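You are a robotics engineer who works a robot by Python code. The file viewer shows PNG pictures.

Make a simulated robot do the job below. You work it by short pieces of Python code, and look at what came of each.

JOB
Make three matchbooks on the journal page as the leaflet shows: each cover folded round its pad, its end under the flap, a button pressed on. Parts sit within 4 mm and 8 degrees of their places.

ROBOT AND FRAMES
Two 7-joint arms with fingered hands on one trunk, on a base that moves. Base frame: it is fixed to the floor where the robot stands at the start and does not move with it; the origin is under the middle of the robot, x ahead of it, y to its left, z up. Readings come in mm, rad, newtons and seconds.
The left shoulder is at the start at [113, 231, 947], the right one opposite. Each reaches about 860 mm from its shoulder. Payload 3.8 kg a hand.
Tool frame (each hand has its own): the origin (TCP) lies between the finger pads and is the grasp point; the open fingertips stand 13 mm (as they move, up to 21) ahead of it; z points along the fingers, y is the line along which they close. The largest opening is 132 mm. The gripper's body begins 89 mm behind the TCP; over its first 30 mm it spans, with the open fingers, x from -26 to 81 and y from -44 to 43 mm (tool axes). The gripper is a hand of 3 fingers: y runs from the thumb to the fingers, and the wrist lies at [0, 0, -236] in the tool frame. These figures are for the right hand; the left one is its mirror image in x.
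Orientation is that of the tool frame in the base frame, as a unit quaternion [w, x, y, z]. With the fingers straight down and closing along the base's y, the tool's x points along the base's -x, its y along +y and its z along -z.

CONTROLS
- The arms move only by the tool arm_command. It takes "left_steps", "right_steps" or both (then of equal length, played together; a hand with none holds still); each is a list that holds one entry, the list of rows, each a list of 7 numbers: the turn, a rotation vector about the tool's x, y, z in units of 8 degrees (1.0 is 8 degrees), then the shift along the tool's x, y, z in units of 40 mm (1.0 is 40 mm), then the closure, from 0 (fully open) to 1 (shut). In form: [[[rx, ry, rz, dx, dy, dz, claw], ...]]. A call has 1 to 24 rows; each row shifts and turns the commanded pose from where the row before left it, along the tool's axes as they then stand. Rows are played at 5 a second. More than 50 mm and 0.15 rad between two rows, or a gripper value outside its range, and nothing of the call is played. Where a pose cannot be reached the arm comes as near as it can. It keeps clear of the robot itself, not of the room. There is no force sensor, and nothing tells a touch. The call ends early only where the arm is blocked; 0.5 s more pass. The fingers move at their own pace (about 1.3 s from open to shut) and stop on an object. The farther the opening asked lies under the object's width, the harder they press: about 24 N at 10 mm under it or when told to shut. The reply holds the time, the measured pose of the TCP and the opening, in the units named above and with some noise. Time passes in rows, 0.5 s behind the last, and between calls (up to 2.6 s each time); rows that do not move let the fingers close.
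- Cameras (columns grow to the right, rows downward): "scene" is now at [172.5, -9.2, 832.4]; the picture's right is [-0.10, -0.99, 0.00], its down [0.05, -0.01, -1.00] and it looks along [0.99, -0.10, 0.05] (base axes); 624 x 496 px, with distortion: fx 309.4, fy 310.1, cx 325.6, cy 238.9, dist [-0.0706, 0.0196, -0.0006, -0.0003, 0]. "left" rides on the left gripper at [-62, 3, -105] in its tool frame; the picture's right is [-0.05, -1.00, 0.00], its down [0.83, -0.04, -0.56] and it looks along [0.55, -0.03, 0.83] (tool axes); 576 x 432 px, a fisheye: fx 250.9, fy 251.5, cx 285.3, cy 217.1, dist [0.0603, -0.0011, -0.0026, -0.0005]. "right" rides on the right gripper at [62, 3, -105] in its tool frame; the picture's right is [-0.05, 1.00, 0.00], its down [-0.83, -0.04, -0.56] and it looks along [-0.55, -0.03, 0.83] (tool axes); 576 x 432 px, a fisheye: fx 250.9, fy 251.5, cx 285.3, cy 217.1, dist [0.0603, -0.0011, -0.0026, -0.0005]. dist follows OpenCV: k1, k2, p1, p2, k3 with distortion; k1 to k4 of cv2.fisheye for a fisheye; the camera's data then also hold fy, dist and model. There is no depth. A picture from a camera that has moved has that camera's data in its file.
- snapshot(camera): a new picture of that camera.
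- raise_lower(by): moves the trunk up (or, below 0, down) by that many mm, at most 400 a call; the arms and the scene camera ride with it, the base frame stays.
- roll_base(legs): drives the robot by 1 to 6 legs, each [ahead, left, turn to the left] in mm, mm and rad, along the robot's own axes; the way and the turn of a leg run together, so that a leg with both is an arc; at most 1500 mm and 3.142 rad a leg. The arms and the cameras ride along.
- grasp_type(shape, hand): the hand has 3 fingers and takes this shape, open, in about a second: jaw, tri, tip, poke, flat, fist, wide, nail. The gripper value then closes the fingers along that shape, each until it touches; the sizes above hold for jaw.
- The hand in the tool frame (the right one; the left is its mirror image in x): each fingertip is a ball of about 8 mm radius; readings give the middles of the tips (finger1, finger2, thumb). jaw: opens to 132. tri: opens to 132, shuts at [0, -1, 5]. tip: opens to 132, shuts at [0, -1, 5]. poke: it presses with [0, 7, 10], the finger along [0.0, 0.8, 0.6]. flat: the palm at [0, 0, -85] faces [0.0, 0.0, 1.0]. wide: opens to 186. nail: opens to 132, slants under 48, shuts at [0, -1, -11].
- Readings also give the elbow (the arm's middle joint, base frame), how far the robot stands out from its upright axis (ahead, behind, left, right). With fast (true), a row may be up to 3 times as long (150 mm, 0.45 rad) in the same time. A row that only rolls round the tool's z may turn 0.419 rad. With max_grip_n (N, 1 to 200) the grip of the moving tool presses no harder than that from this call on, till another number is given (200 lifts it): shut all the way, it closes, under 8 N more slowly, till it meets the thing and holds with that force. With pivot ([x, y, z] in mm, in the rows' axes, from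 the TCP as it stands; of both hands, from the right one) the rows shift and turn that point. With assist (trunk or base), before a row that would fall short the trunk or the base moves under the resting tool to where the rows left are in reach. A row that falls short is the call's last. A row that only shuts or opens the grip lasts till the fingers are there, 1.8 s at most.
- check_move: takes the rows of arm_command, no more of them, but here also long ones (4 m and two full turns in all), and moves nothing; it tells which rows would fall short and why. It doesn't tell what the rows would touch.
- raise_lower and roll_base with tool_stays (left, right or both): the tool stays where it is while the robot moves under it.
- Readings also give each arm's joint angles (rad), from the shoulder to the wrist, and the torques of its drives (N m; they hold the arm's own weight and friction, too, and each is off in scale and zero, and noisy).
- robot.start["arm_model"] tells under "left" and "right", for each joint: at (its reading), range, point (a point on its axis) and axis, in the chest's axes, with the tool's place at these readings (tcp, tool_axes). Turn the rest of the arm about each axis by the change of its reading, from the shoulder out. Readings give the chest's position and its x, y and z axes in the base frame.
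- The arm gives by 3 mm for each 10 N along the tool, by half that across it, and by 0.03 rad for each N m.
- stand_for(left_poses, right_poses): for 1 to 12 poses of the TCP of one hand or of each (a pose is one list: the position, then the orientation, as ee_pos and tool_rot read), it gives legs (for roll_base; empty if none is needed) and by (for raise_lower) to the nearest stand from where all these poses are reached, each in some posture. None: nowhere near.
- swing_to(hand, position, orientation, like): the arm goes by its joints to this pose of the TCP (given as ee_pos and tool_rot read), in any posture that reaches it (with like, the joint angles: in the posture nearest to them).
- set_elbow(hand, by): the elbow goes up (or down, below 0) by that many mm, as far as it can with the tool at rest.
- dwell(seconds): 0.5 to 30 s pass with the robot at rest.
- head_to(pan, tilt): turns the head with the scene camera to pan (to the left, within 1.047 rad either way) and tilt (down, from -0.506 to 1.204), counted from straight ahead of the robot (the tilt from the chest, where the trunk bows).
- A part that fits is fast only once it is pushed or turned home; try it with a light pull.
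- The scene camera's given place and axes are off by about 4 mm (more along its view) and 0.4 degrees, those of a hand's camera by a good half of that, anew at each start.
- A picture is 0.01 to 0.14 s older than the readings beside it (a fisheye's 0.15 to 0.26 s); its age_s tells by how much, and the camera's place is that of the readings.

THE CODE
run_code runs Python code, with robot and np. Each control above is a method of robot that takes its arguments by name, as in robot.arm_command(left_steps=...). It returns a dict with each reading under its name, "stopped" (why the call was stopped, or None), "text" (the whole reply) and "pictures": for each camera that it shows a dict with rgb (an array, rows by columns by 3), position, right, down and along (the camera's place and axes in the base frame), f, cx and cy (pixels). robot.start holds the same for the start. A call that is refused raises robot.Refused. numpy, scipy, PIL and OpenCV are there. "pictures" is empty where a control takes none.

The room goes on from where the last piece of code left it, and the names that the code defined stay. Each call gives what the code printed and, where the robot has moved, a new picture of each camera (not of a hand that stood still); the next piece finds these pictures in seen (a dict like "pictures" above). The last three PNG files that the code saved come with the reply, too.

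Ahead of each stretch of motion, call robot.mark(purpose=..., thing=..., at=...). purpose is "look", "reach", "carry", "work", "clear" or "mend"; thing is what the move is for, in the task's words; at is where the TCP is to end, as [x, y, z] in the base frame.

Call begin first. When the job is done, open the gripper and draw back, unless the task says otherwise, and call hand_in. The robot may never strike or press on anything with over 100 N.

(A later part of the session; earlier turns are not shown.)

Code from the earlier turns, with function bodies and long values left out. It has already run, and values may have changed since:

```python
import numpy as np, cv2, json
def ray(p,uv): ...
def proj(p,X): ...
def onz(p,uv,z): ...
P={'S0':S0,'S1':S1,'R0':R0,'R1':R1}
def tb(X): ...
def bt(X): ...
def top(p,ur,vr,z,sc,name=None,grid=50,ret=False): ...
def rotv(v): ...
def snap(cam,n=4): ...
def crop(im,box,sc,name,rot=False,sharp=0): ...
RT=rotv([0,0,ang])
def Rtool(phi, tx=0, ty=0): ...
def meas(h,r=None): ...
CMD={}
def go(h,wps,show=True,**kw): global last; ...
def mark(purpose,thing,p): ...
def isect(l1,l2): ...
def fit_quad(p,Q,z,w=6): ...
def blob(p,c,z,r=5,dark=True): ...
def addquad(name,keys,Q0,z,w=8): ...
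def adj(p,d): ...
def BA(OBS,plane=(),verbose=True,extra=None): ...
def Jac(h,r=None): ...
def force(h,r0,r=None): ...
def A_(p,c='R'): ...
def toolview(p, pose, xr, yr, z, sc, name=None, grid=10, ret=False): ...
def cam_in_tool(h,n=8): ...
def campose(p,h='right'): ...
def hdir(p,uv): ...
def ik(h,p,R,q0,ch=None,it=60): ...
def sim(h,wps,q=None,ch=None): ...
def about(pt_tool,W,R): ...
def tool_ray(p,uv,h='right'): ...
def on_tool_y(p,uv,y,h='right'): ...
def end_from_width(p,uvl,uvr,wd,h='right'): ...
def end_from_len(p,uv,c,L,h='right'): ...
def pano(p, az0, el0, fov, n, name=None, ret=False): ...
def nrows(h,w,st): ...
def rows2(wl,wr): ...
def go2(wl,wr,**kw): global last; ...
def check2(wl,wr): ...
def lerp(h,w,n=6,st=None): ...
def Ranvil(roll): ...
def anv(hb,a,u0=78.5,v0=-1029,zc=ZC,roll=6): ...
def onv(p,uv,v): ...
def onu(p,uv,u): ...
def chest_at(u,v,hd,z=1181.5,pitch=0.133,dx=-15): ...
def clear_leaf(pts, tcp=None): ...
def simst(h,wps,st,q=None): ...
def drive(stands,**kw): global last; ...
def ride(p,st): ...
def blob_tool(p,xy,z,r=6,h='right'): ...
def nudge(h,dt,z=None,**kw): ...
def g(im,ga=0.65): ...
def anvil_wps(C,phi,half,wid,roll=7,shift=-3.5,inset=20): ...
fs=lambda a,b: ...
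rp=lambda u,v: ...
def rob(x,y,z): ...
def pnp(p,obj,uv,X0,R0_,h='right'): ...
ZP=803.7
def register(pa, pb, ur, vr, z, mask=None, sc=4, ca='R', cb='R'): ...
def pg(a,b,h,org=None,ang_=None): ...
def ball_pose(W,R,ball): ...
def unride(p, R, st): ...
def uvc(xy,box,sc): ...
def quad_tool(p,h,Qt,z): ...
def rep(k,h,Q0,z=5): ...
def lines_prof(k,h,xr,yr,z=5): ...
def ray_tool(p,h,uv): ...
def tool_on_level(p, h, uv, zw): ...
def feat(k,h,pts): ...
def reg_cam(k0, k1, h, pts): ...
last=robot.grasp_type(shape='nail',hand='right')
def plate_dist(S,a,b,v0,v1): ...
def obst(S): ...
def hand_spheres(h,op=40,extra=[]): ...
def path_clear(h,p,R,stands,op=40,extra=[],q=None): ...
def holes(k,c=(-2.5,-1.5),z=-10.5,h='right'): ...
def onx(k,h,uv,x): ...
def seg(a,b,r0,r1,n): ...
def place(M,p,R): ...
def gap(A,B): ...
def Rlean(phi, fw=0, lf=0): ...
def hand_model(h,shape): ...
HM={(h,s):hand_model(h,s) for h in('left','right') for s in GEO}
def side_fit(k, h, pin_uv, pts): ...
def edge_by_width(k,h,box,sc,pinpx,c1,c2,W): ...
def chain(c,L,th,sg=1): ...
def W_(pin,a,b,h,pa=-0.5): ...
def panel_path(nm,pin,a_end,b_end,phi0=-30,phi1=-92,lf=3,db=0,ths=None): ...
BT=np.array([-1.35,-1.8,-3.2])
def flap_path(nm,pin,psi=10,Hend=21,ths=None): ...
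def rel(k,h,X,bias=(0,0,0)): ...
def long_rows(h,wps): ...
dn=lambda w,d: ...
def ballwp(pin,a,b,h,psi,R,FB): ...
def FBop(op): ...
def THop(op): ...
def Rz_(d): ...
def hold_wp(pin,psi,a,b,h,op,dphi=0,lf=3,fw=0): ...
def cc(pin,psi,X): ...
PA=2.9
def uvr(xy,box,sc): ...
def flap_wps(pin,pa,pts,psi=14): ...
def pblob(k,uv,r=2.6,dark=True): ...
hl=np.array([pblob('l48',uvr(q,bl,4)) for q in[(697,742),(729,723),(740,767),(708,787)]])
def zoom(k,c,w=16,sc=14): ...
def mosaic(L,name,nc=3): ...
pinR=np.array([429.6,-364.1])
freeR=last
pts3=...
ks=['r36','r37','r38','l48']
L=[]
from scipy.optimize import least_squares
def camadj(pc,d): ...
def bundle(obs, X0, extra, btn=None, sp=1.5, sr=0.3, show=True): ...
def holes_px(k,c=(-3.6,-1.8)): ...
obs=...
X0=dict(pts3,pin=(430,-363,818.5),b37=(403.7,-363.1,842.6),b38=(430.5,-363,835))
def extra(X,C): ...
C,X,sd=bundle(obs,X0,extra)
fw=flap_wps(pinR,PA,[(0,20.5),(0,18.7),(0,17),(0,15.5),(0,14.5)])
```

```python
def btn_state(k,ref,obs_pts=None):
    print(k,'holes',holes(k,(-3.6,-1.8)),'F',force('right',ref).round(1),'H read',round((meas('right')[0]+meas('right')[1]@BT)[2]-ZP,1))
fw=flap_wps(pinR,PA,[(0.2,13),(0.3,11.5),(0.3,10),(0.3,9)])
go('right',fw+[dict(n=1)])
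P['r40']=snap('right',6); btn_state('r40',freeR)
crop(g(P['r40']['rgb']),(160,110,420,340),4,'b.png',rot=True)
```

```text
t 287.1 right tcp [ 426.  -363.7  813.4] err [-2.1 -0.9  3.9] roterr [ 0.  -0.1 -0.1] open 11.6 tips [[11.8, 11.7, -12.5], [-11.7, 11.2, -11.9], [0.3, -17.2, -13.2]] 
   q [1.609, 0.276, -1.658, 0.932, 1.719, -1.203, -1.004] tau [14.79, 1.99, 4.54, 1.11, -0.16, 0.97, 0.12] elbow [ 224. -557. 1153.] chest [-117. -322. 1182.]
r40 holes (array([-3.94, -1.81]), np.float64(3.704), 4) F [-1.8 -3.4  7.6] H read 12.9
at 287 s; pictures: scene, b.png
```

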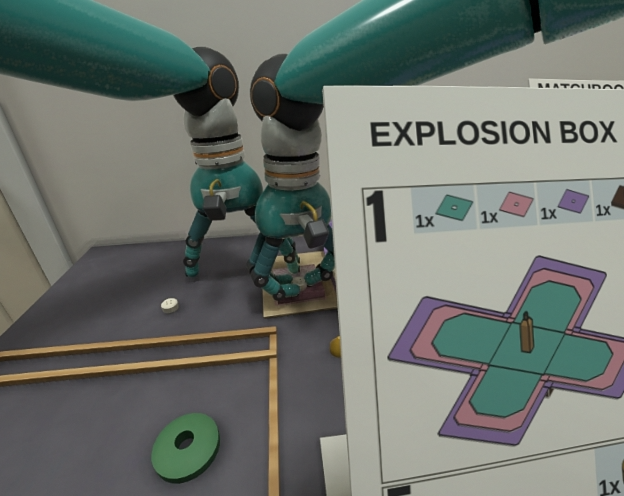

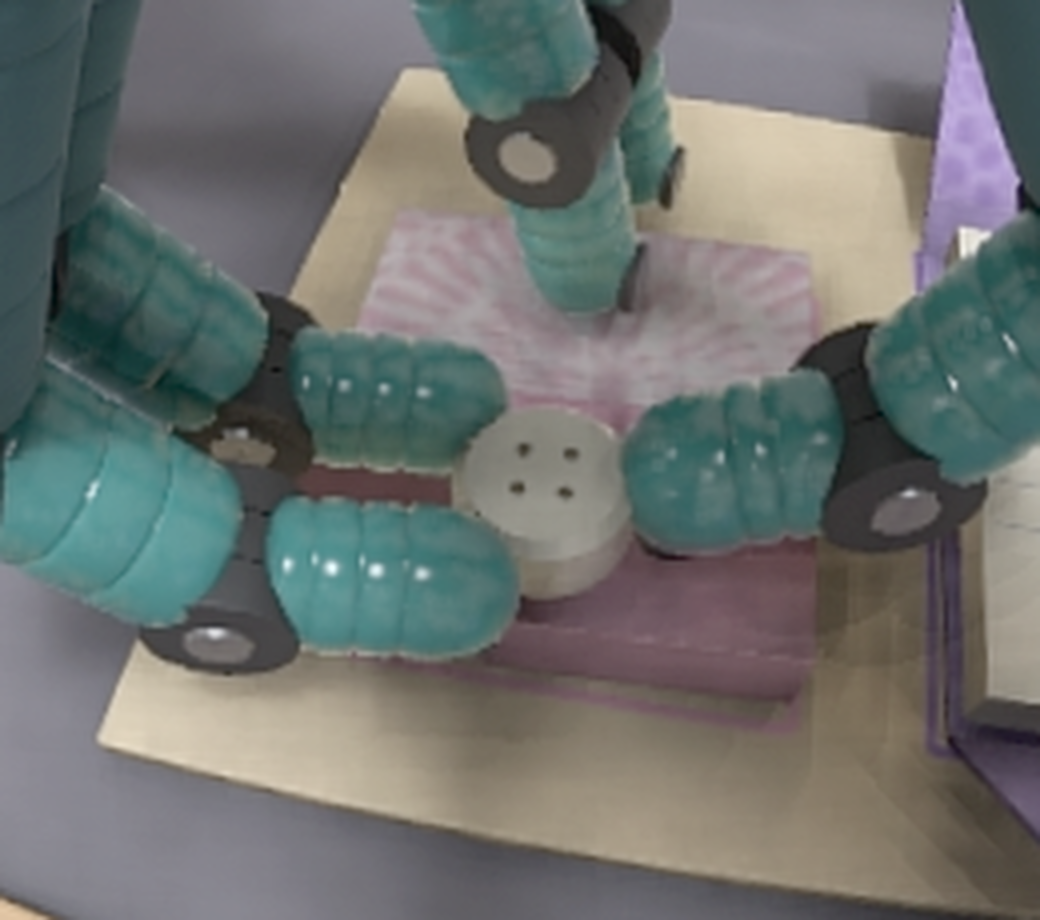

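```python
PM={n:X[n].copy() for n in X}
L=[]
for k in ('r39','r40'):
    pc=A_(P[k],'R')
    for n in ['ppin','RL','FL','panRL','panRR','outFR','poutFL']:
        uv=proj(pc,bt(PM[n])); I=zoom(k,uv,12,9); cv2.putText(I,k+' '+n,(20,205),0,0.5,(0,0,255),1); L.append(I)
mosaic(L,'a.png',7)
```

```text
at 287 s; pictures: a.png
```

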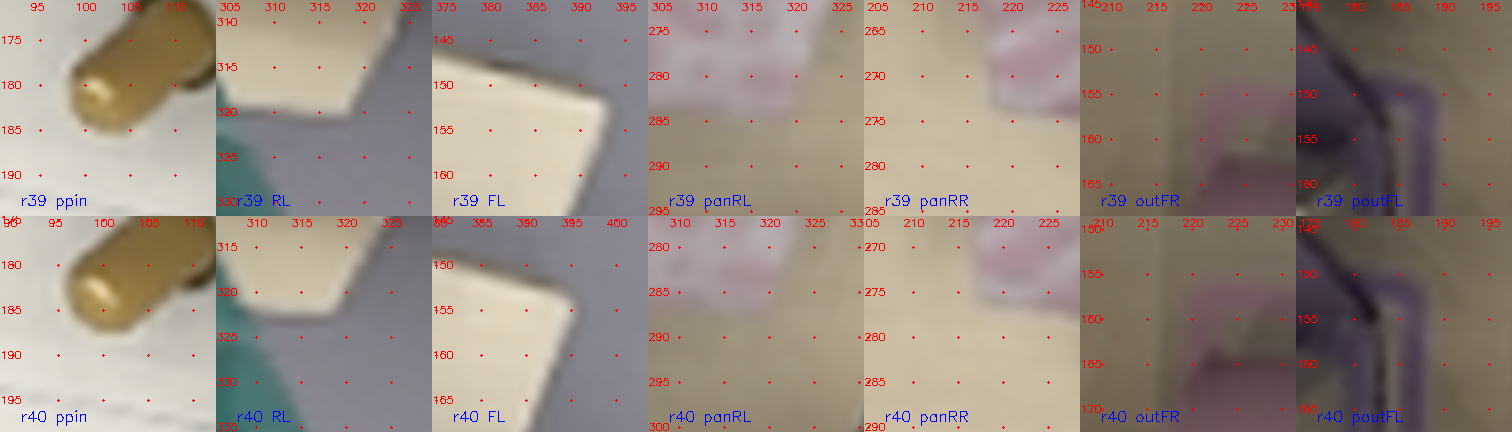

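```python
def pnp(k,o,PM):
    pc=A_(P[k],k[0].upper())
    f=lambda d:np.r_[np.concatenate([(proj(camadj(pc,d),bt(PM[n]))-uv)/0.3 for n,uv in o.items()]),d[:3]/2.5,d[3:]/0.4]
    s=least_squares(f,np.zeros(6)); print(k,'d',s.x.round(2),'rms px',(0.3*np.sqrt(np.mean(s.fun[:-6]**2))).round(2)); return camadj(pc,s.x)
def btn_on_axis(k,cam,pin):
    uv=holes_px(k); d=RT.T@ray(cam,uv); o=tb(cam['position']); t=((pin[:2]-o[:2])@d[:2])/(d[:2]@d[:2]); Xa=o+t*d
    rng=108.75*3.656/holes(k,(-3.6,-1.8))[1]
    print('  on axis',cc(pin,PA,Xa).round(2),'range',round(t,1),' by range 108.75',cc(pin,PA,o+108.75*d).round(2),'by size',cc(pin,PA,o+rng*d).round(2))
o39=dict(ppin=(102.3,181.3),RL=(318.3,320.7),FL=(393.2,151.5),panRL=(319.0,284.5),panRR=(217.5,273.8),outFR=(221.4,154.6),poutFL=(188.3,149.5))
o40=dict(ppin=(100.0,183.3),RL=(319.0,322.7),FL=(395.6,153.4),panRL=(320.0,287.3),panRR=(216.8,276.2),outFR=(220.3,156.7),poutFL=(187.0,151.0))
for k,o in(('r39',o39),('r40',o40)):
    cam=pnp(k,o,PM); btn_on_axis(k,cam,PM['pin'])
```

```text
r39 d [ 1.5  -1.37 -2.83 -0.04 -0.43  0.16] rms px 0.4
  on axis [ 0.07 -0.38 25.46] range 106.0  by range 108.75 [ 1.63 -0.11 23.19] by size [ 1.43 -0.14 23.49]
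r40 d [ 1.35  0.39 -1.41 -0.22 -0.68  0.19] rms px 0.43
  on axis [ 0.05 -0.26 22.62] range 106.3  by range 108.75 [ 1.44 -0.02 20.62] by size [ 0.64 -0.16 21.77]
at 287 s; pictures: none, as the robot has not moved
```

```python
fw=flap_wps(pinR,PA,[(0.3,8.5),(0.3,7.5),(0.3,6.5),(0.3,5.5)])
go('right',fw+[dict(n=1)],max_grip_n=14)
P['r41']=snap('right',6); btn_state('r41',freeR)
crop(g(P['r41']['rgb']),(160,110,420,340),4,'b.png',rot=True)
def track(k0,k1,o,w=6):
    a=cv2.cvtColor(P[k0]['rgb'],cv2.COLOR_RGB2GRAY); b=cv2.cvtColor(P[k1]['rgb'],cv2.COLOR_RGB2GRAY)
    p0=np.array(list(o.values()),np.float32).reshape(-1,1,2)
    p1,st,er=cv2.calcOpticalFlowPyrLK(a,b,p0,None,winSize=(2*w+1,2*w+1),maxLevel=2,criteria=(3,50,0.001))
    return {n:tuple(q) for n,q in zip(o,p1[:,0].astype(float).round(2))}
o41=track('r40','r41',o40); print({n:np.round(np.array(o41[n])-o40[n],1).tolist() for n in o41})
cam=pnp('r41',o41,PM); btn_on_axis('r41',cam,PM['pin'])
```

```text
t 288.4 right tcp [ 426.9 -361.9  811.6] err [-1.2  0.8  5.6] roterr [ 0.  -0.1 -0.1] open 11.1 tips [[12.0, 9.8, -11.7], [-11.6, 10.4, -12.0], [-0.4, -15.5, -13.0]] 
   q [1.606, 0.271, -1.655, 0.922, 1.719, -1.203, -1.011] tau [12.62, 1.74, 3.56, 0.94, -0.54, 1.64, 0.14] elbow [ 220. -553. 1152.] chest [-117. -322. 1182.]
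r41 holes (array([-4.51, -1.83]), np.float64(3.745), 4) F [-4.9 -4.5 14. ] H read 11.1
{'ppin': [-1.5, 0.9], 'RL': [-0.0, 0.8], 'FL': [0.5, 0.5], 'panRL': [2.7, -0.7], 'panRR': [-1.3, 2.2], 'outFR': [-1.5, -2.0], 'poutFL': [-0.4, 0.6]}
r41 d [ 2.48 -0.62 -2.52  0.19 -0.23  0.15] rms px 1.11
  on axis [ 0.12 -0.66 23.29] range 104.7  by range 108.75 [ 2.45 -0.22 19.95] by size [ 0.98 -0.5  22.06]
at 288 s; pictures: scene, b.png
```

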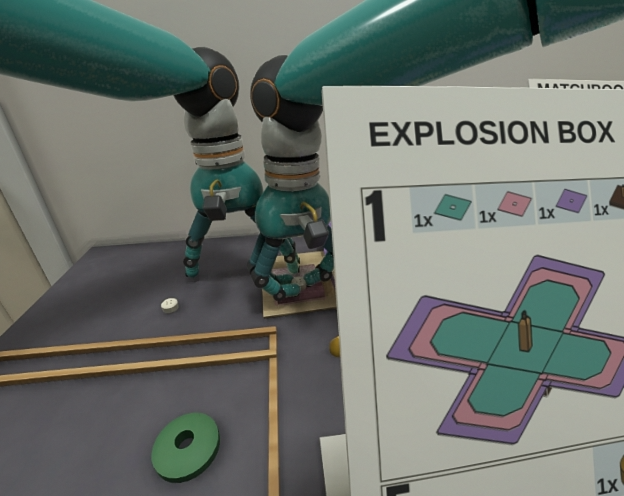

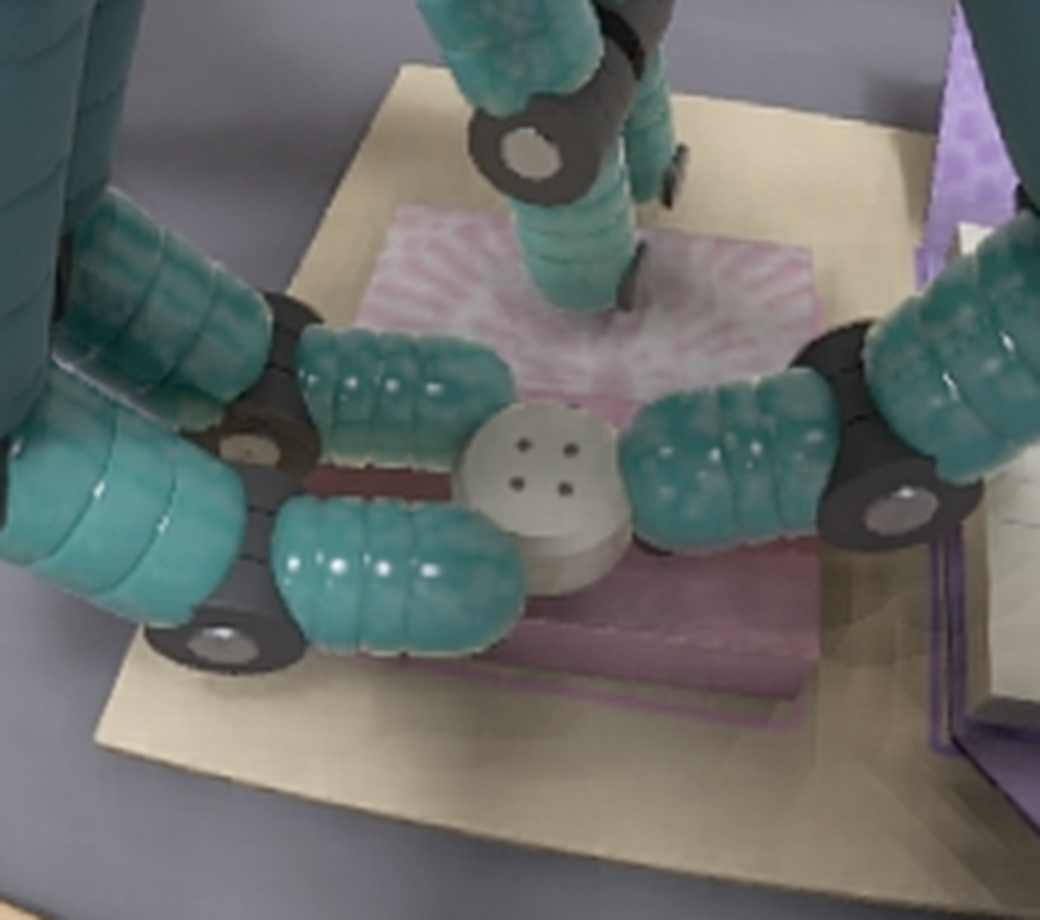

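```python
fw=flap_wps(pinR,PA,[(0.2,9),(0,12),(0,14),(0,15.5)])
go('right',fw+[dict(n=1)])
P['r42']=snap('right',6); P['l51']=snap('left',4); btn_state('r42',freeR)
crop(g(P['r42']['rgb']),(160,110,420,340),4,'b.png',rot=True)
crop(g(P['l51']['rgb']),(20,0,280,260),4,'a.png',rot=True)
o42=track('r40','r42',o40); print({n:np.round(np.array(o42[n])-o40[n],1).tolist() for n in o42})
ol=dict(RL=(254.7,248.4),FL=(211.8,16.3),B1=(455,98)); o=track('l50','l51',ol); print({n:np.round(np.array(o[n])-ol[n],1).tolist() for n in o})
```

```text
t 289.6 right tcp [ 428.6 -363.3  815.7] err [ 0.8 -0.6 -0.3] roterr [-0.  -0.  -0.1] open 8.6 tips [[12.6, 9.1, -10.7], [-11.3, 11.3, -10.1], [0.4, -16.3, -11.2]] 
   q [1.613, 0.279, -1.651, 0.937, 1.717, -1.208, -1.0] tau [19.05, 3.13, 6.39, 0.62, 0.16, -0.01, 0.05] elbow [ 224. -554. 1153.] chest [-116. -321. 1181.]
r42 holes (array([-3.69, -1.44]), np.float64(3.623), 4) F [ 1.8 -1.2 -3.9] H read 15.2
{'ppin': [1.5, -0.7], 'RL': [-0.1, -2.1], 'FL': [0.3, 0.2], 'panRL': [0.3, -1.6], 'panRR': [0.6, -1.1], 'outFR': [1.3, 0.6], 'poutFL': [1.1, -0.6]}
{'RL': [1.7, -1.4], 'FL': [2.2, 0.0], 'B1': [-1.7, -2.5]}
at 290 s; pictures: scene, right, b.png, a.png
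```

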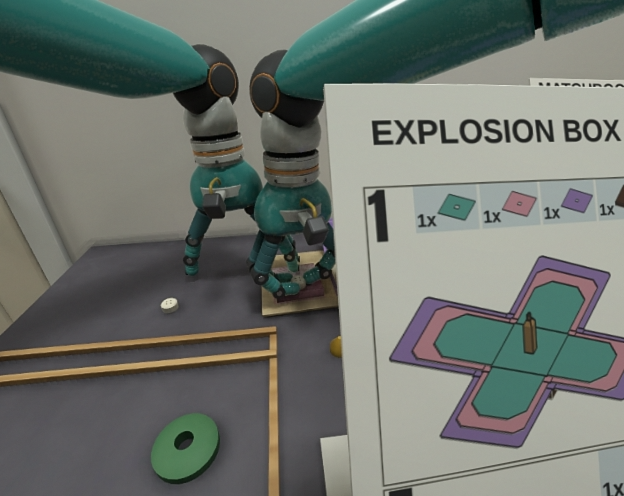

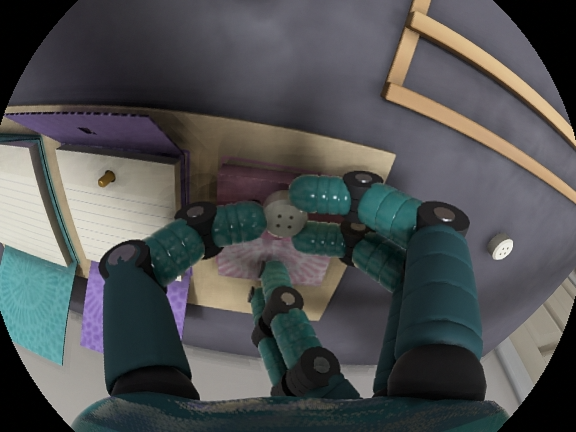

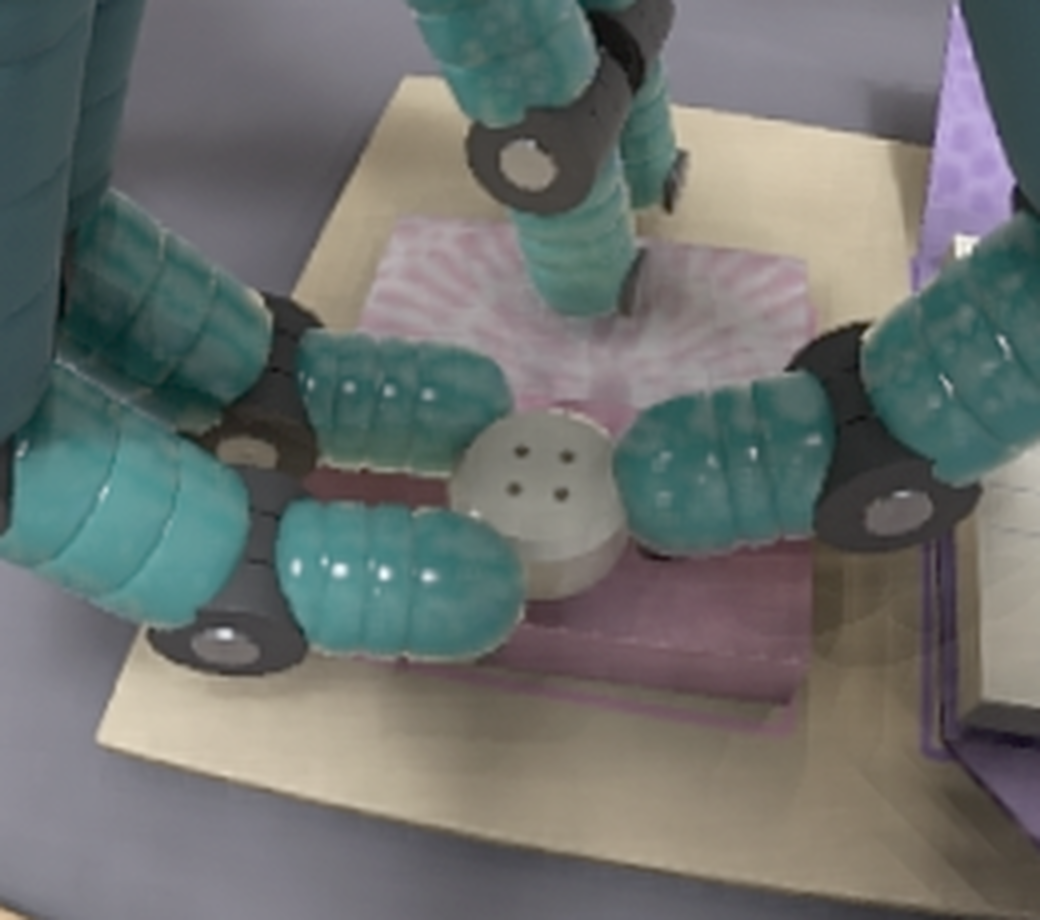

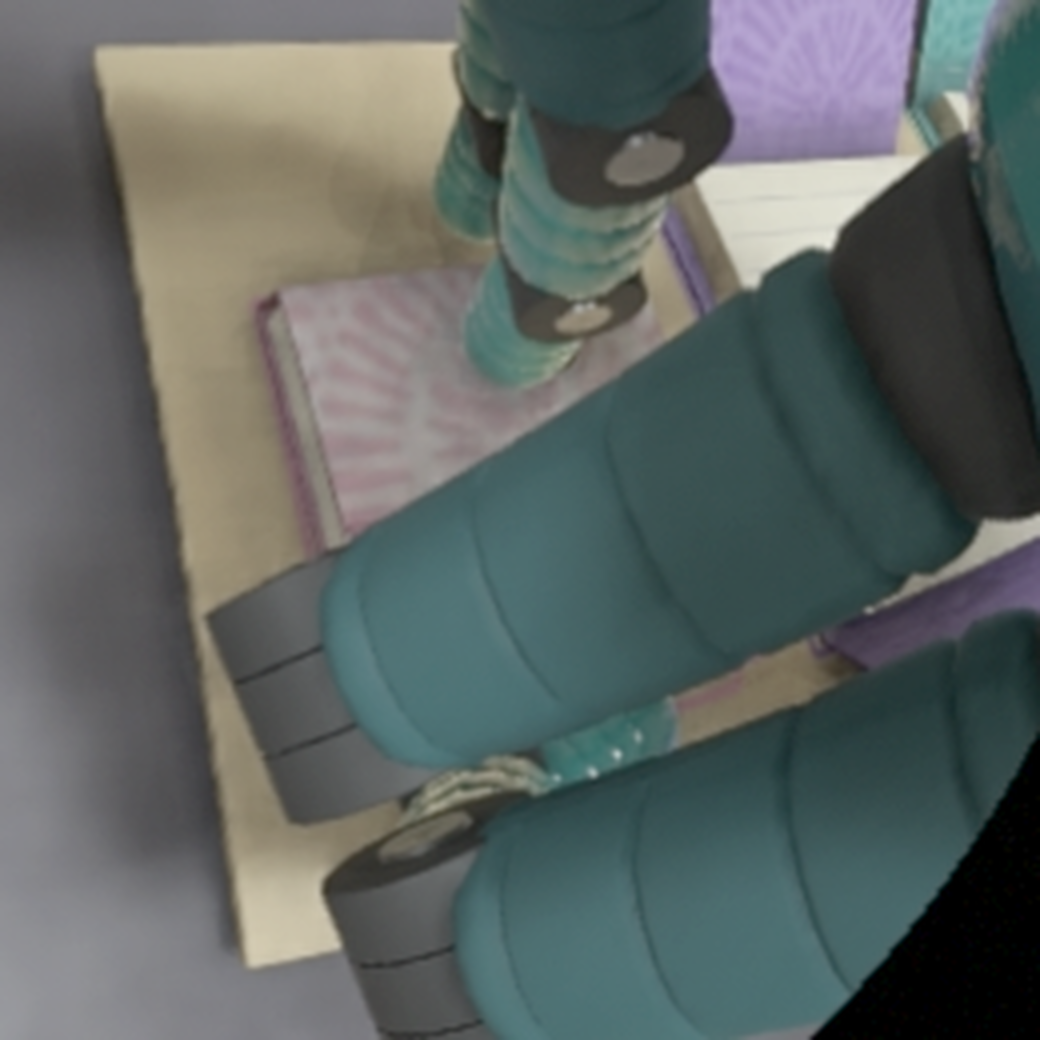

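```python
fw=flap_wps(pinR,PA,[(0,12.8),(0,12.8),(0,13.3),(0,18)])
mark('clear','button on the pink matchbook',fw[-1]['p'])
go('right',[fw[0],dict(fw[1],c=1-30/132),fw[2],fw[3],dict(n=1)])
P['r43']=snap('right',6); P['l52']=snap('left',4); btn_state('r43',freeR)
crop(g(P['r43']['rgb']),(160,110,420,340),4,'b.png',rot=True)
```

```text
t 292.0 right tcp [ 428.1 -363.3  819.4] err [ 0.3 -0.6  0.9] roterr [-0.  -0.  -0.1] open 26.2 tips [[13.0, 22.5, -10.9], [-12.6, 19.8, -12.0], [0.6, -23.1, -12.7]] 
   q [1.616, 0.288, -1.646, 0.948, 1.716, -1.213, -0.998] tau [18.41, 3.51, 5.59, 0.37, -0.16, -0.01, 0.06] elbow [ 222. -561. 1155.] chest [-116. -321. 1181.]
r43 holes (array([-1.6 , -0.44]), np.float64(3.417), 4) F [ 0.8 -0.3 -1.8] H read 18.9
at 292 s; pictures: scene, right, b.png
```

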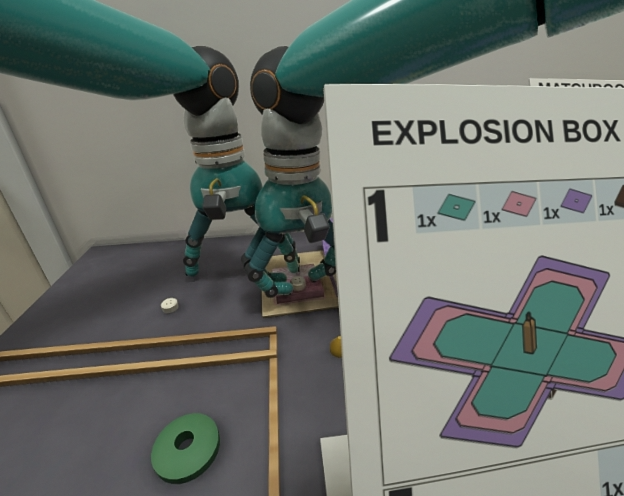

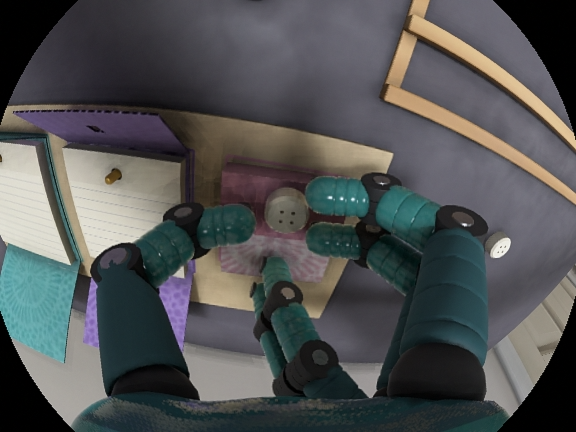

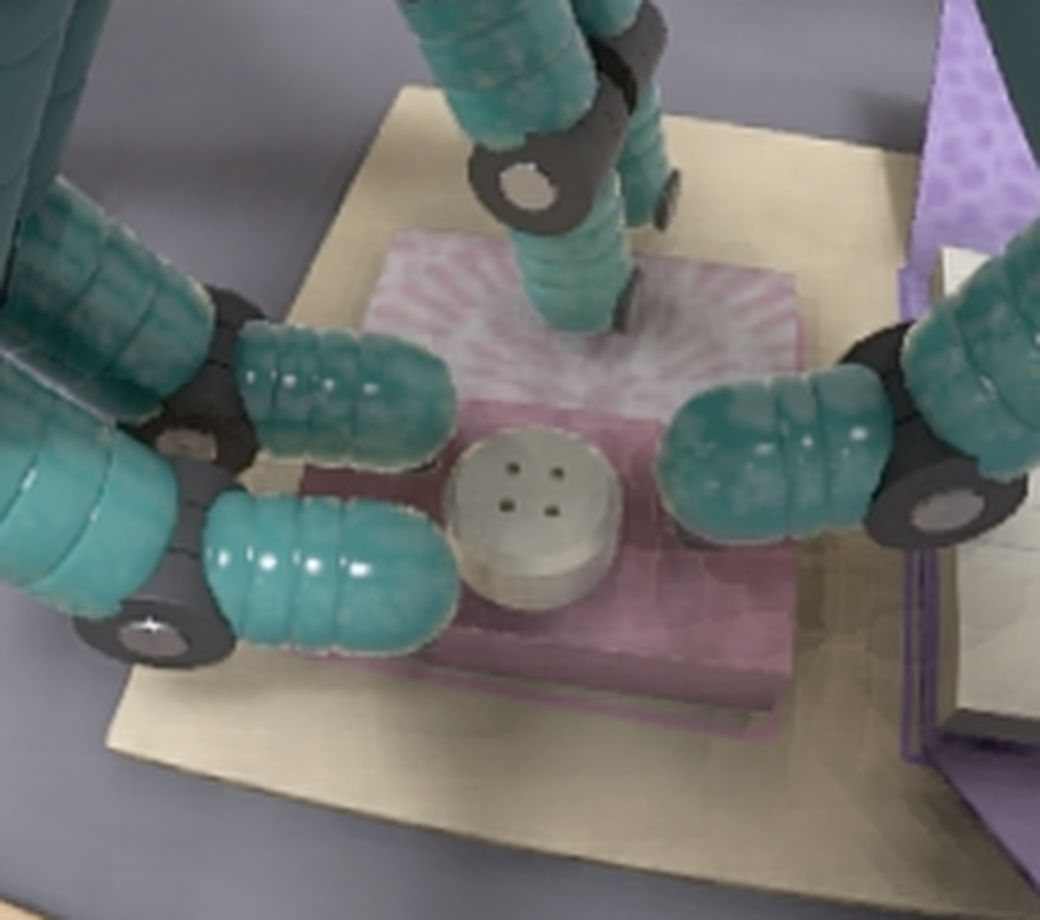

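```python
print(last['text'][:2500])
pl=A_(P['l52'],'L'); pr=A_(P['r43'],'R')
print('B1',tb(onz(pl,(457,97),801+9.2)),tb(onz(pr,(501,246),801+9.2)))
for st in[(-130,-290,30),(-140,-280,35),(-150,-270,38),(-185,-235,45)]:
    print(st,round(np.hypot(st[0]-35,st[1]+37)))
    simst('right',[dict(p=np.array([428,-363,880.]),R=Rtool(107)),dict(p=np.array([431,-192,850.]),R=Rtool(120)),dict(p=np.array([431,-192,795.]),R=Rtool(120))],st)
```

```text
time: 292.0
left_ee_pos: [1343.1, 188.3, 823.9]
left_tool_rot: [0.024, 0.998, 0.063, 0.003]
left_opening: 131.8
left_shape: jaw
left_fingertips: [[-12.4, 74.1, 4.7], [11.5, 74.3, 5.2], [0.1, -74.9, 4.1]]
left_joint angles: [1.513, 0.489, -1.513, 0.911, 1.672, -1.244, -0.852]
left_joint torques: [17.17, 4.99, 4.96, -0.52, -0.01, -0.02, -0.08]
left_elbow: [1091.5, 333.8, 1146.8]
right_ee_pos: [1303.9, 99.3, 819.4]
right_tool_rot: [0.0, -0.25, 0.968, 0.0]
right_opening: 26.2
right_shape: nail
right_fingertips: [[13.0, 22.5, -10.9], [-12.6, 19.8, -12.0], [0.6, -23.1, -12.7]]
right_joint angles: [1.616, 0.288, -1.646, 0.948, 1.716, -1.213, -0.998]
right_joint torques: [18.41, 3.51, 5.59, 0.37, -0.16, -0.01, 0.06]
right_elbow: [1144.2, -137.7, 1154.8]
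right joints allow a turn about the tool's z of: [4.014, -1.92]
trunk travel left (down, up): [-479.0, 2.0]
robot x, y, heading: [780.5, 26.6, 0.111]
stands out: [630.0, 280.0, 348.0, 306.0]
chest position: [763.1, 26.2, 1181.3]
chest axes: [[0.9848, 0.1116, -0.1334], [-0.1126, 0.9936, 0.0], [0.1325, 0.015, 0.9911]]
head pan, tilt: [-0.052, 0.499]
B1 [ 432.865 -199.181  810.2  ] [ 427.57  -194.474  810.2  ]
(-130, -290, 30) 302
[ 428. -363.  880.] q [ 1.59  1.35 -1.76  1.77  1.69 -1.11 -0.65] e 0.0 elbow [ 308. -604. 1247.] wrist [ 428. -363. 1116.] sh [  12. -481. 1196.] leaf 160
[ 431. -192.  850.] q [ 1.6   0.84 -1.7   1.36  1.74 -1.15 -0.77] e 0.1 elbow [ 335. -450. 1202.] wrist [ 431. -192. 1086.] sh [  12. -481. 1196.] leaf 134
[ 431. -192.  795.] q [ 1.51  0.77 -1.72  1.27  1.7  -1.08 -0.79] e 0.0 elbow [ 332. -439. 1169.] wrist [ 431. -192. 1031.] sh [  12. -482. 1194.] leaf 114
(-140, -280, 35) 299
[ 428. -363.  880.] q [ 1.57  1.5  -1.79  1.82  1.69 -1.08 -0.67] e 0.0 elbow [ 305. -598. 1254.] wrist [ 428. -363. 1116.] sh [  19. -458. 1195.] leaf 163
[ 431. -192.  850.] q [ 1.58  1.   -1.73  1.45  1.73 -1.12 -0.75] e 0.1 elbow [ 342. -448. 1212.] wrist [ 431. -192. 1086.] sh [  19. -458. 1196.] leaf 139
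[ 431. -192.  795.] q [ 1.49  0.93 -1.75  1.37  1.7  -1.04 -0.76] e 0.0 elbow [ 341. -436. 1180.] wrist [ 431. -192. 1031.] sh [  19. -459. 1194.] leaf 120
(-150, -270, 38) 298
[ 428. -363.  880.] q [ 1.55  1.59 -1.81  1.83  1.7  -1.06 -0.71] e 0.0 elbow [ 297. -591. 1259.] wrist [ 428. -363. 1116.] sh [  18. -440. 1195.] leaf 166
[ 431. -192.  850.] q [ 1.57  1.1  -1.75  1.5   1.74 -1.09 -0.76] e 0.1 elbow [ 341. -445. 1218.] wrist [ 431. -192. 1086.] sh [  18. -440. 1195.] leaf 142
[ 431. -192.  795.] q [ 1.48  1.02 -1.77  1.42  1.7  -1.01 -0.77] e 0.0 elbow [ 341. -431. 1187.] wrist [ 431. -192. 1031.] sh [  18. -440. 1194.] leaf 124
(-185, -235, 45) 296
[ 428. -363.  880.] q [ 1.31  1.81 -1.66  1.8   1.76 -1.03 -0.88] e 0.0 elbow [ 262. -564. 1264.] wrist [ 428. -363. 1116.] sh [   2. -385. 1191.] leaf 173
[ 431. -192.  850.] q [ 1.39  1.35 -1.6   1.57  1.69 -1.12 -0.83] e 0.0 elbow [ 321. -440. 1213.] wrist [ 431. -192. 1086.] sh [   2. -384. 1192.] leaf 139
[ 431. -192.  795.] q [ 1.3   1.27 -1.63  1.49  1.66 -1.02 -0.84] e 0.0 elbow [ 323. -425. 1185.] wrist [ 431. -192. 1031.] sh [   2. -385. 1190.] leaf 121
at 292 s; pictures: none, as the robot has not moved
```

```python
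for st in[(-99,-324,8),(-100,-320,12),(-102,-315,15),(-105,-310,18)]:
    print(st,round(np.hypot(st[0]-35,st[1]+37)))
    for ph in(110,125):
        simst('right',[dict(p=np.array([430,-195,850.]),R=Rtool(ph)),dict(p=np.array([430,-195,795.]),R=Rtool(ph))],st)
```

```text
(-99, -324, 8) 317
[ 430. -195.  850.] q [ 1.67  0.14 -1.61  0.73  1.77 -1.29 -0.89] e 0.0 elbow [ 257. -427. 1162.] wrist [ 430. -195. 1086.] sh [ -39. -554. 1197.] leaf 103
[ 430. -195.  795.] q [ 1.58  0.04 -1.64  0.54  1.75 -1.24 -0.98] e 0.0 elbow [ 240. -407. 1124.] wrist [ 430. -195. 1031.] sh [ -39. -555. 1196.] leaf 67
[ 430. -195.  850.] q [ 1.67  0.14 -1.6   0.73  1.76 -1.3  -1.15] e 0.0 elbow [ 257. -427. 1161.] wrist [ 430. -195. 1086.] sh [ -39. -554. 1197.] leaf 102
[ 430. -195.  795.] q [ 1.58  0.04 -1.63  0.54  1.74 -1.24 -1.24] e 0.0 elbow [ 240. -407. 1123.] wrist [ 430. -195. 1031.] sh [ -39. -555. 1196.] leaf 67
(-100, -320, 12) 314
[ 430. -195.  850.] q [ 1.66  0.29 -1.63  0.9   1.76 -1.26 -0.79] e 0.0 elbow [ 282. -440. 1171.] wrist [ 430. -195. 1086.] sh [ -24. -545. 1197.] leaf 112
[ 430. -195.  795.] q [ 1.57  0.21 -1.65  0.77  1.73 -1.2  -0.85] e 0.1 elbow [ 271. -426. 1135.] wrist [ 430. -195. 1031.] sh [ -24. -546. 1196.] leaf 82
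[ 430. -195.  850.] q [ 1.66  0.29 -1.62  0.9   1.75 -1.27 -1.05] e 0.0 elbow [ 282. -441. 1170.] wrist [ 430. -195. 1086.] sh [ -24. -545. 1197.] leaf 112
[ 430. -195.  795.] q [ 1.57  0.21 -1.65  0.77  1.72 -1.2  -1.11] e 0.1 elbow [ 271. -427. 1134.] wrist [ 430. -195. 1031.] sh [ -24. -546. 1195.] leaf 82
(-102, -315, 15) 310
[ 430. -195.  850.] q [ 1.65  0.4  -1.64  1.02  1.75 -1.24 -0.73] e 0.0 elbow [ 297. -447. 1177.] wrist [ 430. -195. 1086.] sh [ -14. -536. 1197.] leaf 117
[ 430. -195.  795.] q [ 1.57  0.32 -1.67  0.9   1.72 -1.18 -0.78] e 0.1 elbow [ 288. -434. 1142.] wrist [ 430. -195. 1031.] sh [ -14. -537. 1195.] leaf 91
[ 430. -195.  850.] q [ 1.65  0.4  -1.63  1.02  1.74 -1.25 -0.99] e 0.0 elbow [ 297. -447. 1176.] wrist [ 430. -195. 1086.] sh [ -14. -536. 1197.] leaf 117
[ 430. -195.  795.] q [ 1.56  0.32 -1.66  0.9   1.71 -1.18 -1.04] e 0.1 elbow [ 288. -435. 1141.] wrist [ 430. -195. 1031.] sh [ -14. -537. 1195.] leaf 90
(-105, -310, 18) 307
[ 430. -195.  850.] q [ 1.64  0.49 -1.65  1.11  1.74 -1.22 -0.69] e 0.0 elbow [ 309. -451. 1183.] wrist [ 430. -195. 1086.] sh [  -6. -526. 1197.] leaf 122
[ 430. -195.  795.] q [ 1.56  0.42 -1.68  1.01  1.71 -1.16 -0.72] e 0.0 elbow [ 303. -439. 1148.] wrist [ 430. -195. 1031.] sh [  -6. -527. 1195.] leaf 97
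[ 430. -195.  850.] q [ 1.64  0.49 -1.64  1.11  1.73 -1.23 -0.95] e 0.0 elbow [ 309. -451. 1182.] wrist [ 430. -195. 1086.] sh [  -6. -526. 1197.] leaf 121
[ 430. -195.  795.] q [ 1.55  0.42 -1.67  1.01  1.7  -1.16 -0.98] e 0.0 elbow [ 303. -440. 1147.] wrist [ 430. -195. 1031.] sh [  -6. -527. 1195.] leaf 96
at 292 s; pictures: none, as the robot has not moved
```

```python
pl_,Rl_=CMD['left']; pr_,Rr_=CMD['right']
stB=(-101,-322,16.5)
tr=unride(np.array([430,-196,850.]),Rtool(125),stB); print(tr['p'])
mark('clear','pink matchbook',tr['p'])
go2([dict(p=pl_+[0,0,10],n=2),dict(p=pl_+[-3,0,35]),dict(p=pl_+[-8,-5,62]),dict()],[dict(p=pr_+[0,0,10],c=1-33/132,n=2),dict(p=np.r_[pr_[:2]+[0,-8],843]),dict(p=np.r_[pr_[:2]+[0,-20],856],R=tr['R']),dict()])
P['r44']=snap('right',6); P['l53']=snap('left',6)
crop(g(P['r44']['rgb']),(190,90,420,320),4,'b.png',rot=True)
crop(g(P['l53']['rgb']),(40,0,300,230),4,'a.png',rot=True)
```

```text
[ 440.221 -409.063  850.   ]
t 293.5 left tcp [ 477.5 -289.   885.9] err [-0.3  1.5  0.1] roterr [-0.1 -0.   0.1] open 131.8 tips [[-12.4, 74.1, 4.7], [11.5, 74.3, 5.2], [0.1, -74.9, 4.1]] 
   q [1.607, 0.571, -1.504, 1.054, 1.712, -1.316, -0.771] tau [17.86, 5.73, 6.11, -1.26, 0.14, -0.06, -0.12] elbow [ 272.  -70. 1186.] chest [-116. -320. 1182.]
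t 293.5 right tcp [ 428.  -383.2  855.8] err [ 0.2 -0.5 -0.2] roterr [-0.1 -0.2  0.3] open 32.4 tips [[12.1, 24.2, -11.9], [-12.7, 24.9, -10.7], [0.3, -25.1, -12.1]] 
   q [1.677, 0.389, -1.658, 1.068, 1.756, -1.23, -0.911] tau [18.34, 4.58, 5.83, 0.09, -0.13, -0.13, 0.07] elbow [ 227. -582. 1188.] chest [-116. -320. 1182.]
at 293 s; pictures: scene, right, left, b.png, a.png
```

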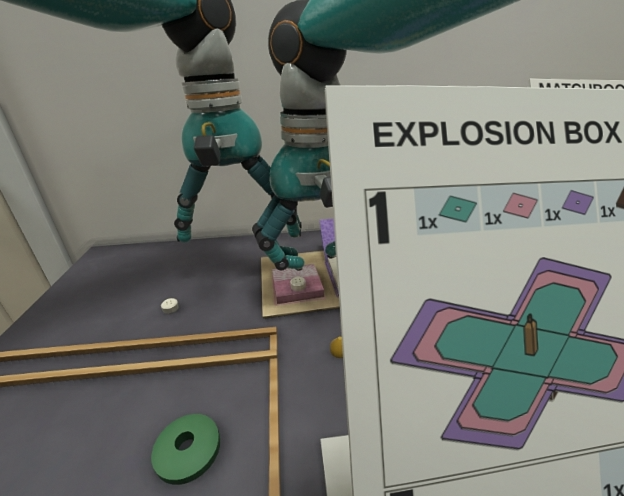

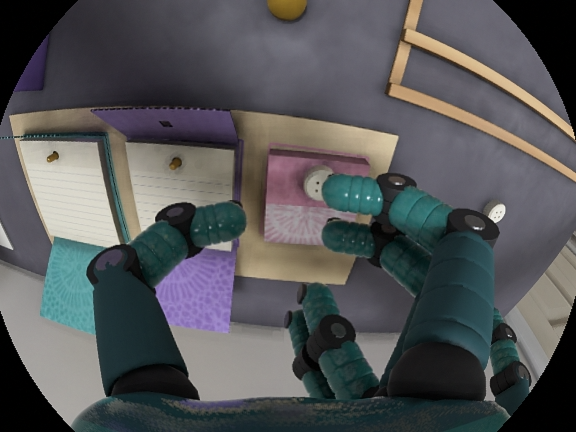

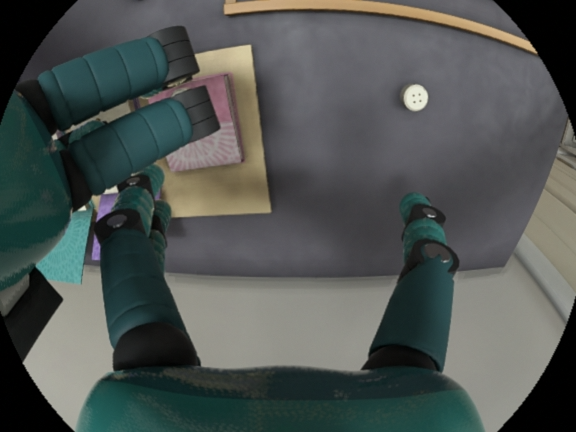

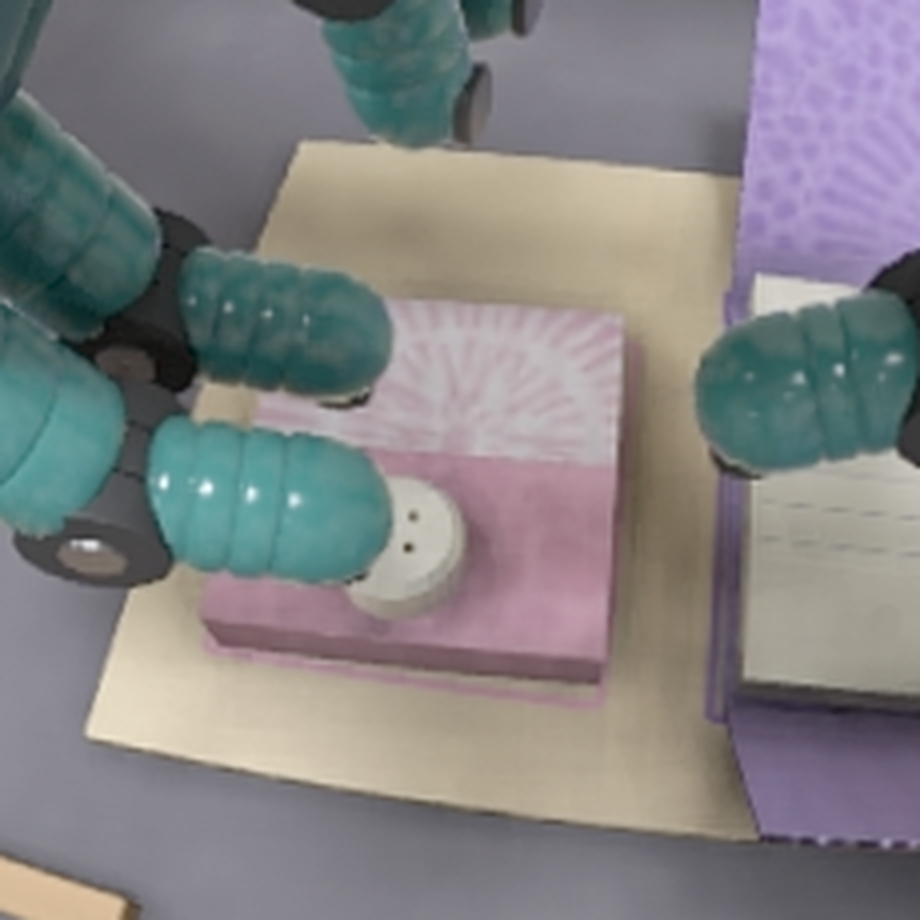

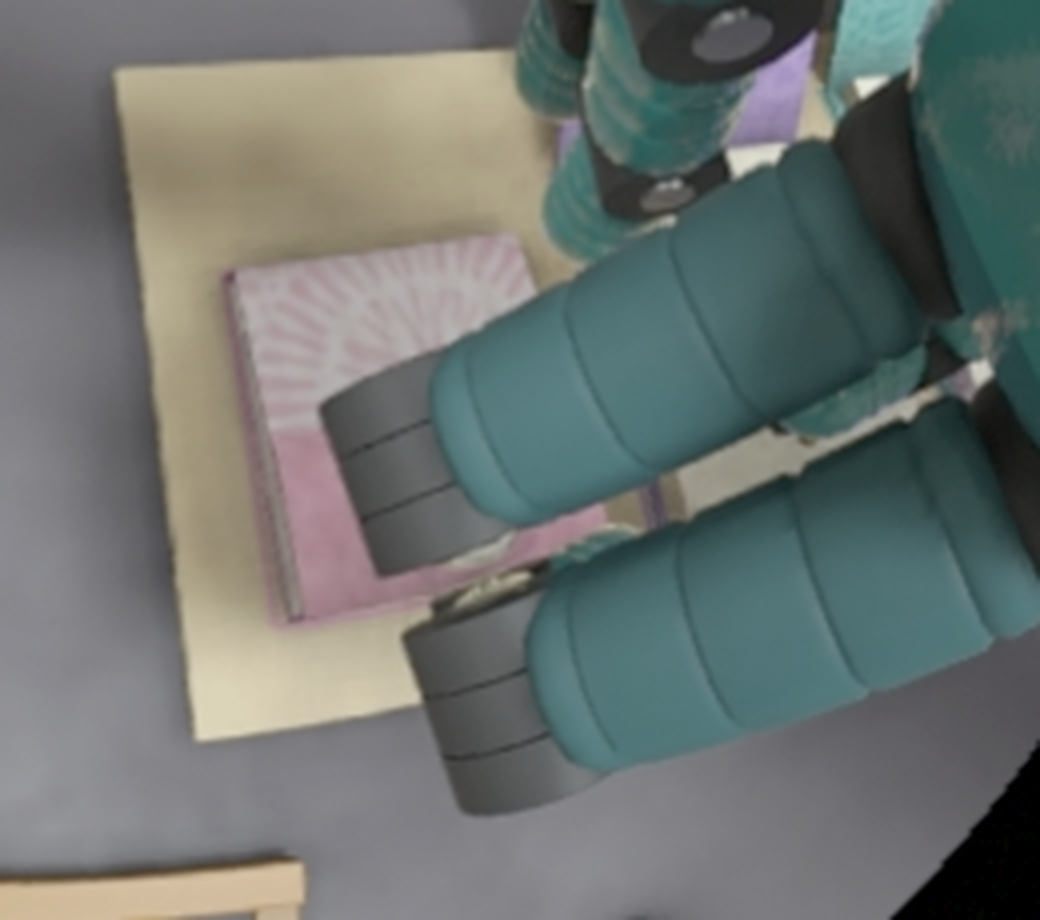

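```python
mark('reach','button for the purple matchbook',(430,-196,796))
drive([(-99,-324,15.5)])
P['r45']=snap('right',6)
pr=A_(P['r45'],'R'); pq=dict(pr); pq['rgb']=g(pr['rgb'])
top(pq,(370,490),(-260,-130),810.2,6,'a.png',grid=20)
```

```text
t 295.1 stopped None base uv [-101.6 -326.1] hd 16.1 chest z 1182.3 out [623.0, 280.0, 363.0, 311.0]
  left tcp [423.4 -79.2 885.3] open 131.8 jaw q [1.606, 0.569, -1.504, 1.051, 1.712, -1.316, -0.771] elbow [ 152.   51. 1186.]
  right tcp [ 411.6 -183.2  854.8] open 32.4 nail q [1.677, 0.387, -1.658, 1.066, 1.758, -1.23, -0.913] elbow [ 298. -445. 1186.]
at 295 s; pictures: scene, right, left, a.png
```

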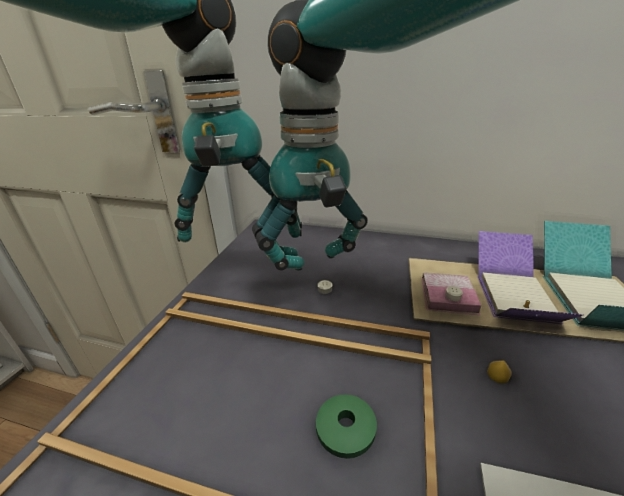

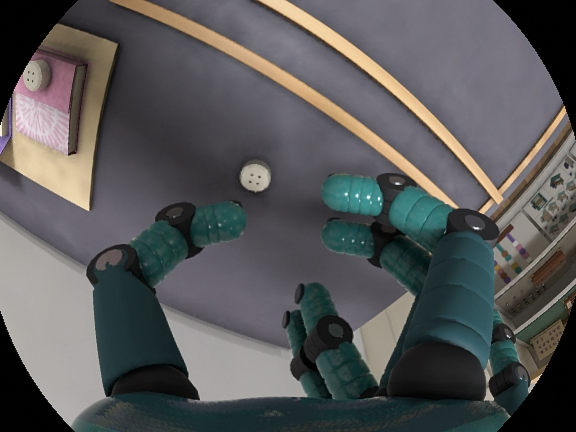

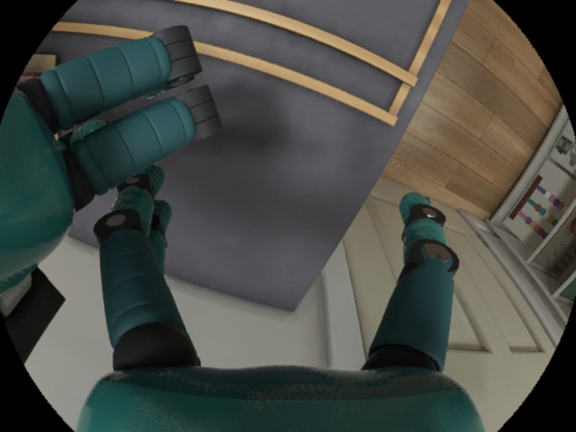

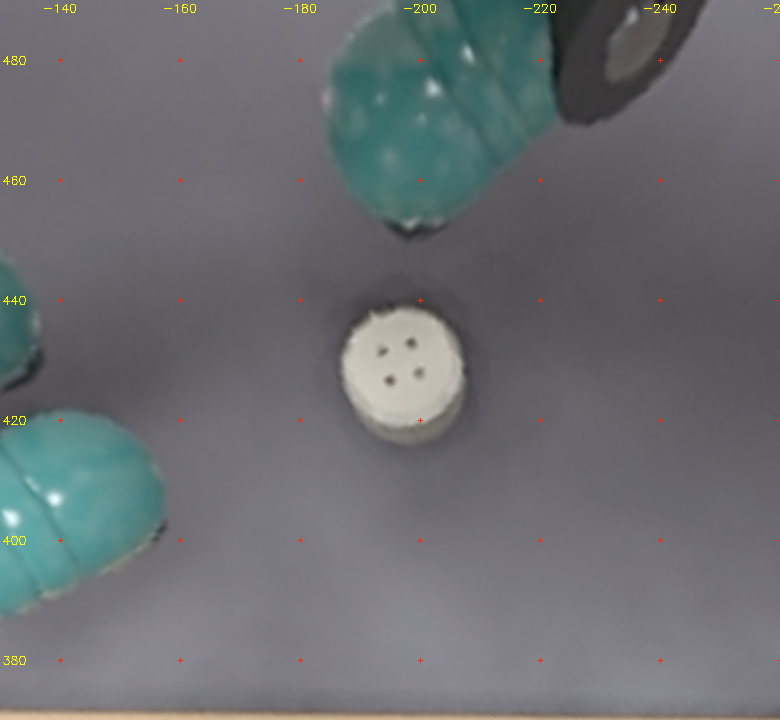

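```python
B1=blob(pr,(429.8,-197.3),810.2,r=7); print(B1)
B1=np.array([429.8,-197.3,810.2])
Rp=Rtool(124); pk=about((-1,1,0),rel('r45','right',B1,bias=(0,0,0)),Rp); pk[2]=795.3; print(pk,CMD['right'][0])
pl_,Rl_=CMD['left']
for d in[(0,0,0),(0,15,0),(0,30,0),(0,30,15),(10,45,15)]:
    print(d,[round(gap(place(HM['left','open'],pl_+d,Rl_),place(HM['right','nail'],pk+[0,0,dz],Rp))[0],1) for dz in(0,25,50,75)])
print('now',gap(place(HM['left','open'],pl_,Rl_),place(HM['right','nail'],*CMD['right'])))
print(HM['left','open'].round(0).tolist()[-40:])
```

```text
[ 430.145 -196.823  810.2  ]
[ 430.275 -197.675  795.3  ] [ 411.598 -183.167  854.8  ]
(0, 0, 0) [np.float64(-0.2), np.float64(-2.8), np.float64(-2.4), np.float64(-3.4)]
(0, 15, 0) [np.float64(13.4), np.float64(7.1), np.float64(3.5), np.float64(6.0)]
(0, 30, 0) [np.float64(26.6), np.float64(17.4), np.float64(14.5), np.float64(19.1)]
(0, 30, 15) [np.float64(25.4), np.float64(23.3), np.float64(14.1), np.float64(17.4)]
(10, 45, 15) [np.float64(42.3), np.float64(40.3), np.float64(31.9), np.float64(34.6)]
now (np.float64(8.449477194579284), np.int64(38), np.int64(34))
[[-12.0, 28.0, -83.0, 10.0], [-12.0, 22.0, -92.0, 10.0], [-14.0, 65.0, -19.0, 10.0], [-10.0, 65.0, -19.0, 10.0], [-14.0, 53.0, -49.0, 10.0], [-10.0, 53.0, -49.0, 10.0], [0.0, -75.0, 4.0, 9.0], [0.0, -74.0, -1.0, 9.0], [0.0, -72.0, -7.0, 9.0], [0.0, -70.0, -13.0, 9.0], [0.0, -69.0, -19.0, 9.0], [0.0, -69.0, -19.0, 10.0], [0.0, -66.0, -26.0, 10.0], [0.0, -64.0, -34.0, 10.0], [0.0, -61.0, -41.0, 10.0], [0.0, -58.0, -48.0, 10.0], [0.0, -58.0, -48.0, 11.0], [0.0, -51.0, -57.0, 11.0], [0.0, -45.0, -66.0, 11.0], [0.0, -38.0, -74.0, 11.0], [0.0, -32.0, -83.0, 11.0], [0.0, -25.0, -92.0, 11.0], [-2.0, -69.0, -19.0, 10.0], [2.0, -69.0, -19.0, 10.0], [-2.0, -58.0, -48.0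, 12.0], [2.0, -58.0, -48.0, 12.0], [0.0, -16.0, -112.0, 29.0], [0.0, -16.0, -130.0, 29.0], [0.0, 0.0, -112.0, 29.0], [0.0, 0.0, -130.0, 29.0], [0.0, 16.0, -112.0, 29.0], [0.0, 16.0, -130.0, 29.0], [0.0, 0.0, -155.0, 34.0], [0.0, 0.0, -175.0, 36.0], [0.0, 0.0, -200.0, 32.0], [0.0, 0.0, -236.0, 42.0], [-68.0, 3.0, -112.0, 24.0], [-40.0, 0.0, -118.0, 12.0], [-52.0, 0.0, -140.0, 10.0], [32.0, 0.0, -135.0, 20.0]]
at 295 s; pictures: none, as the robot has not moved
```

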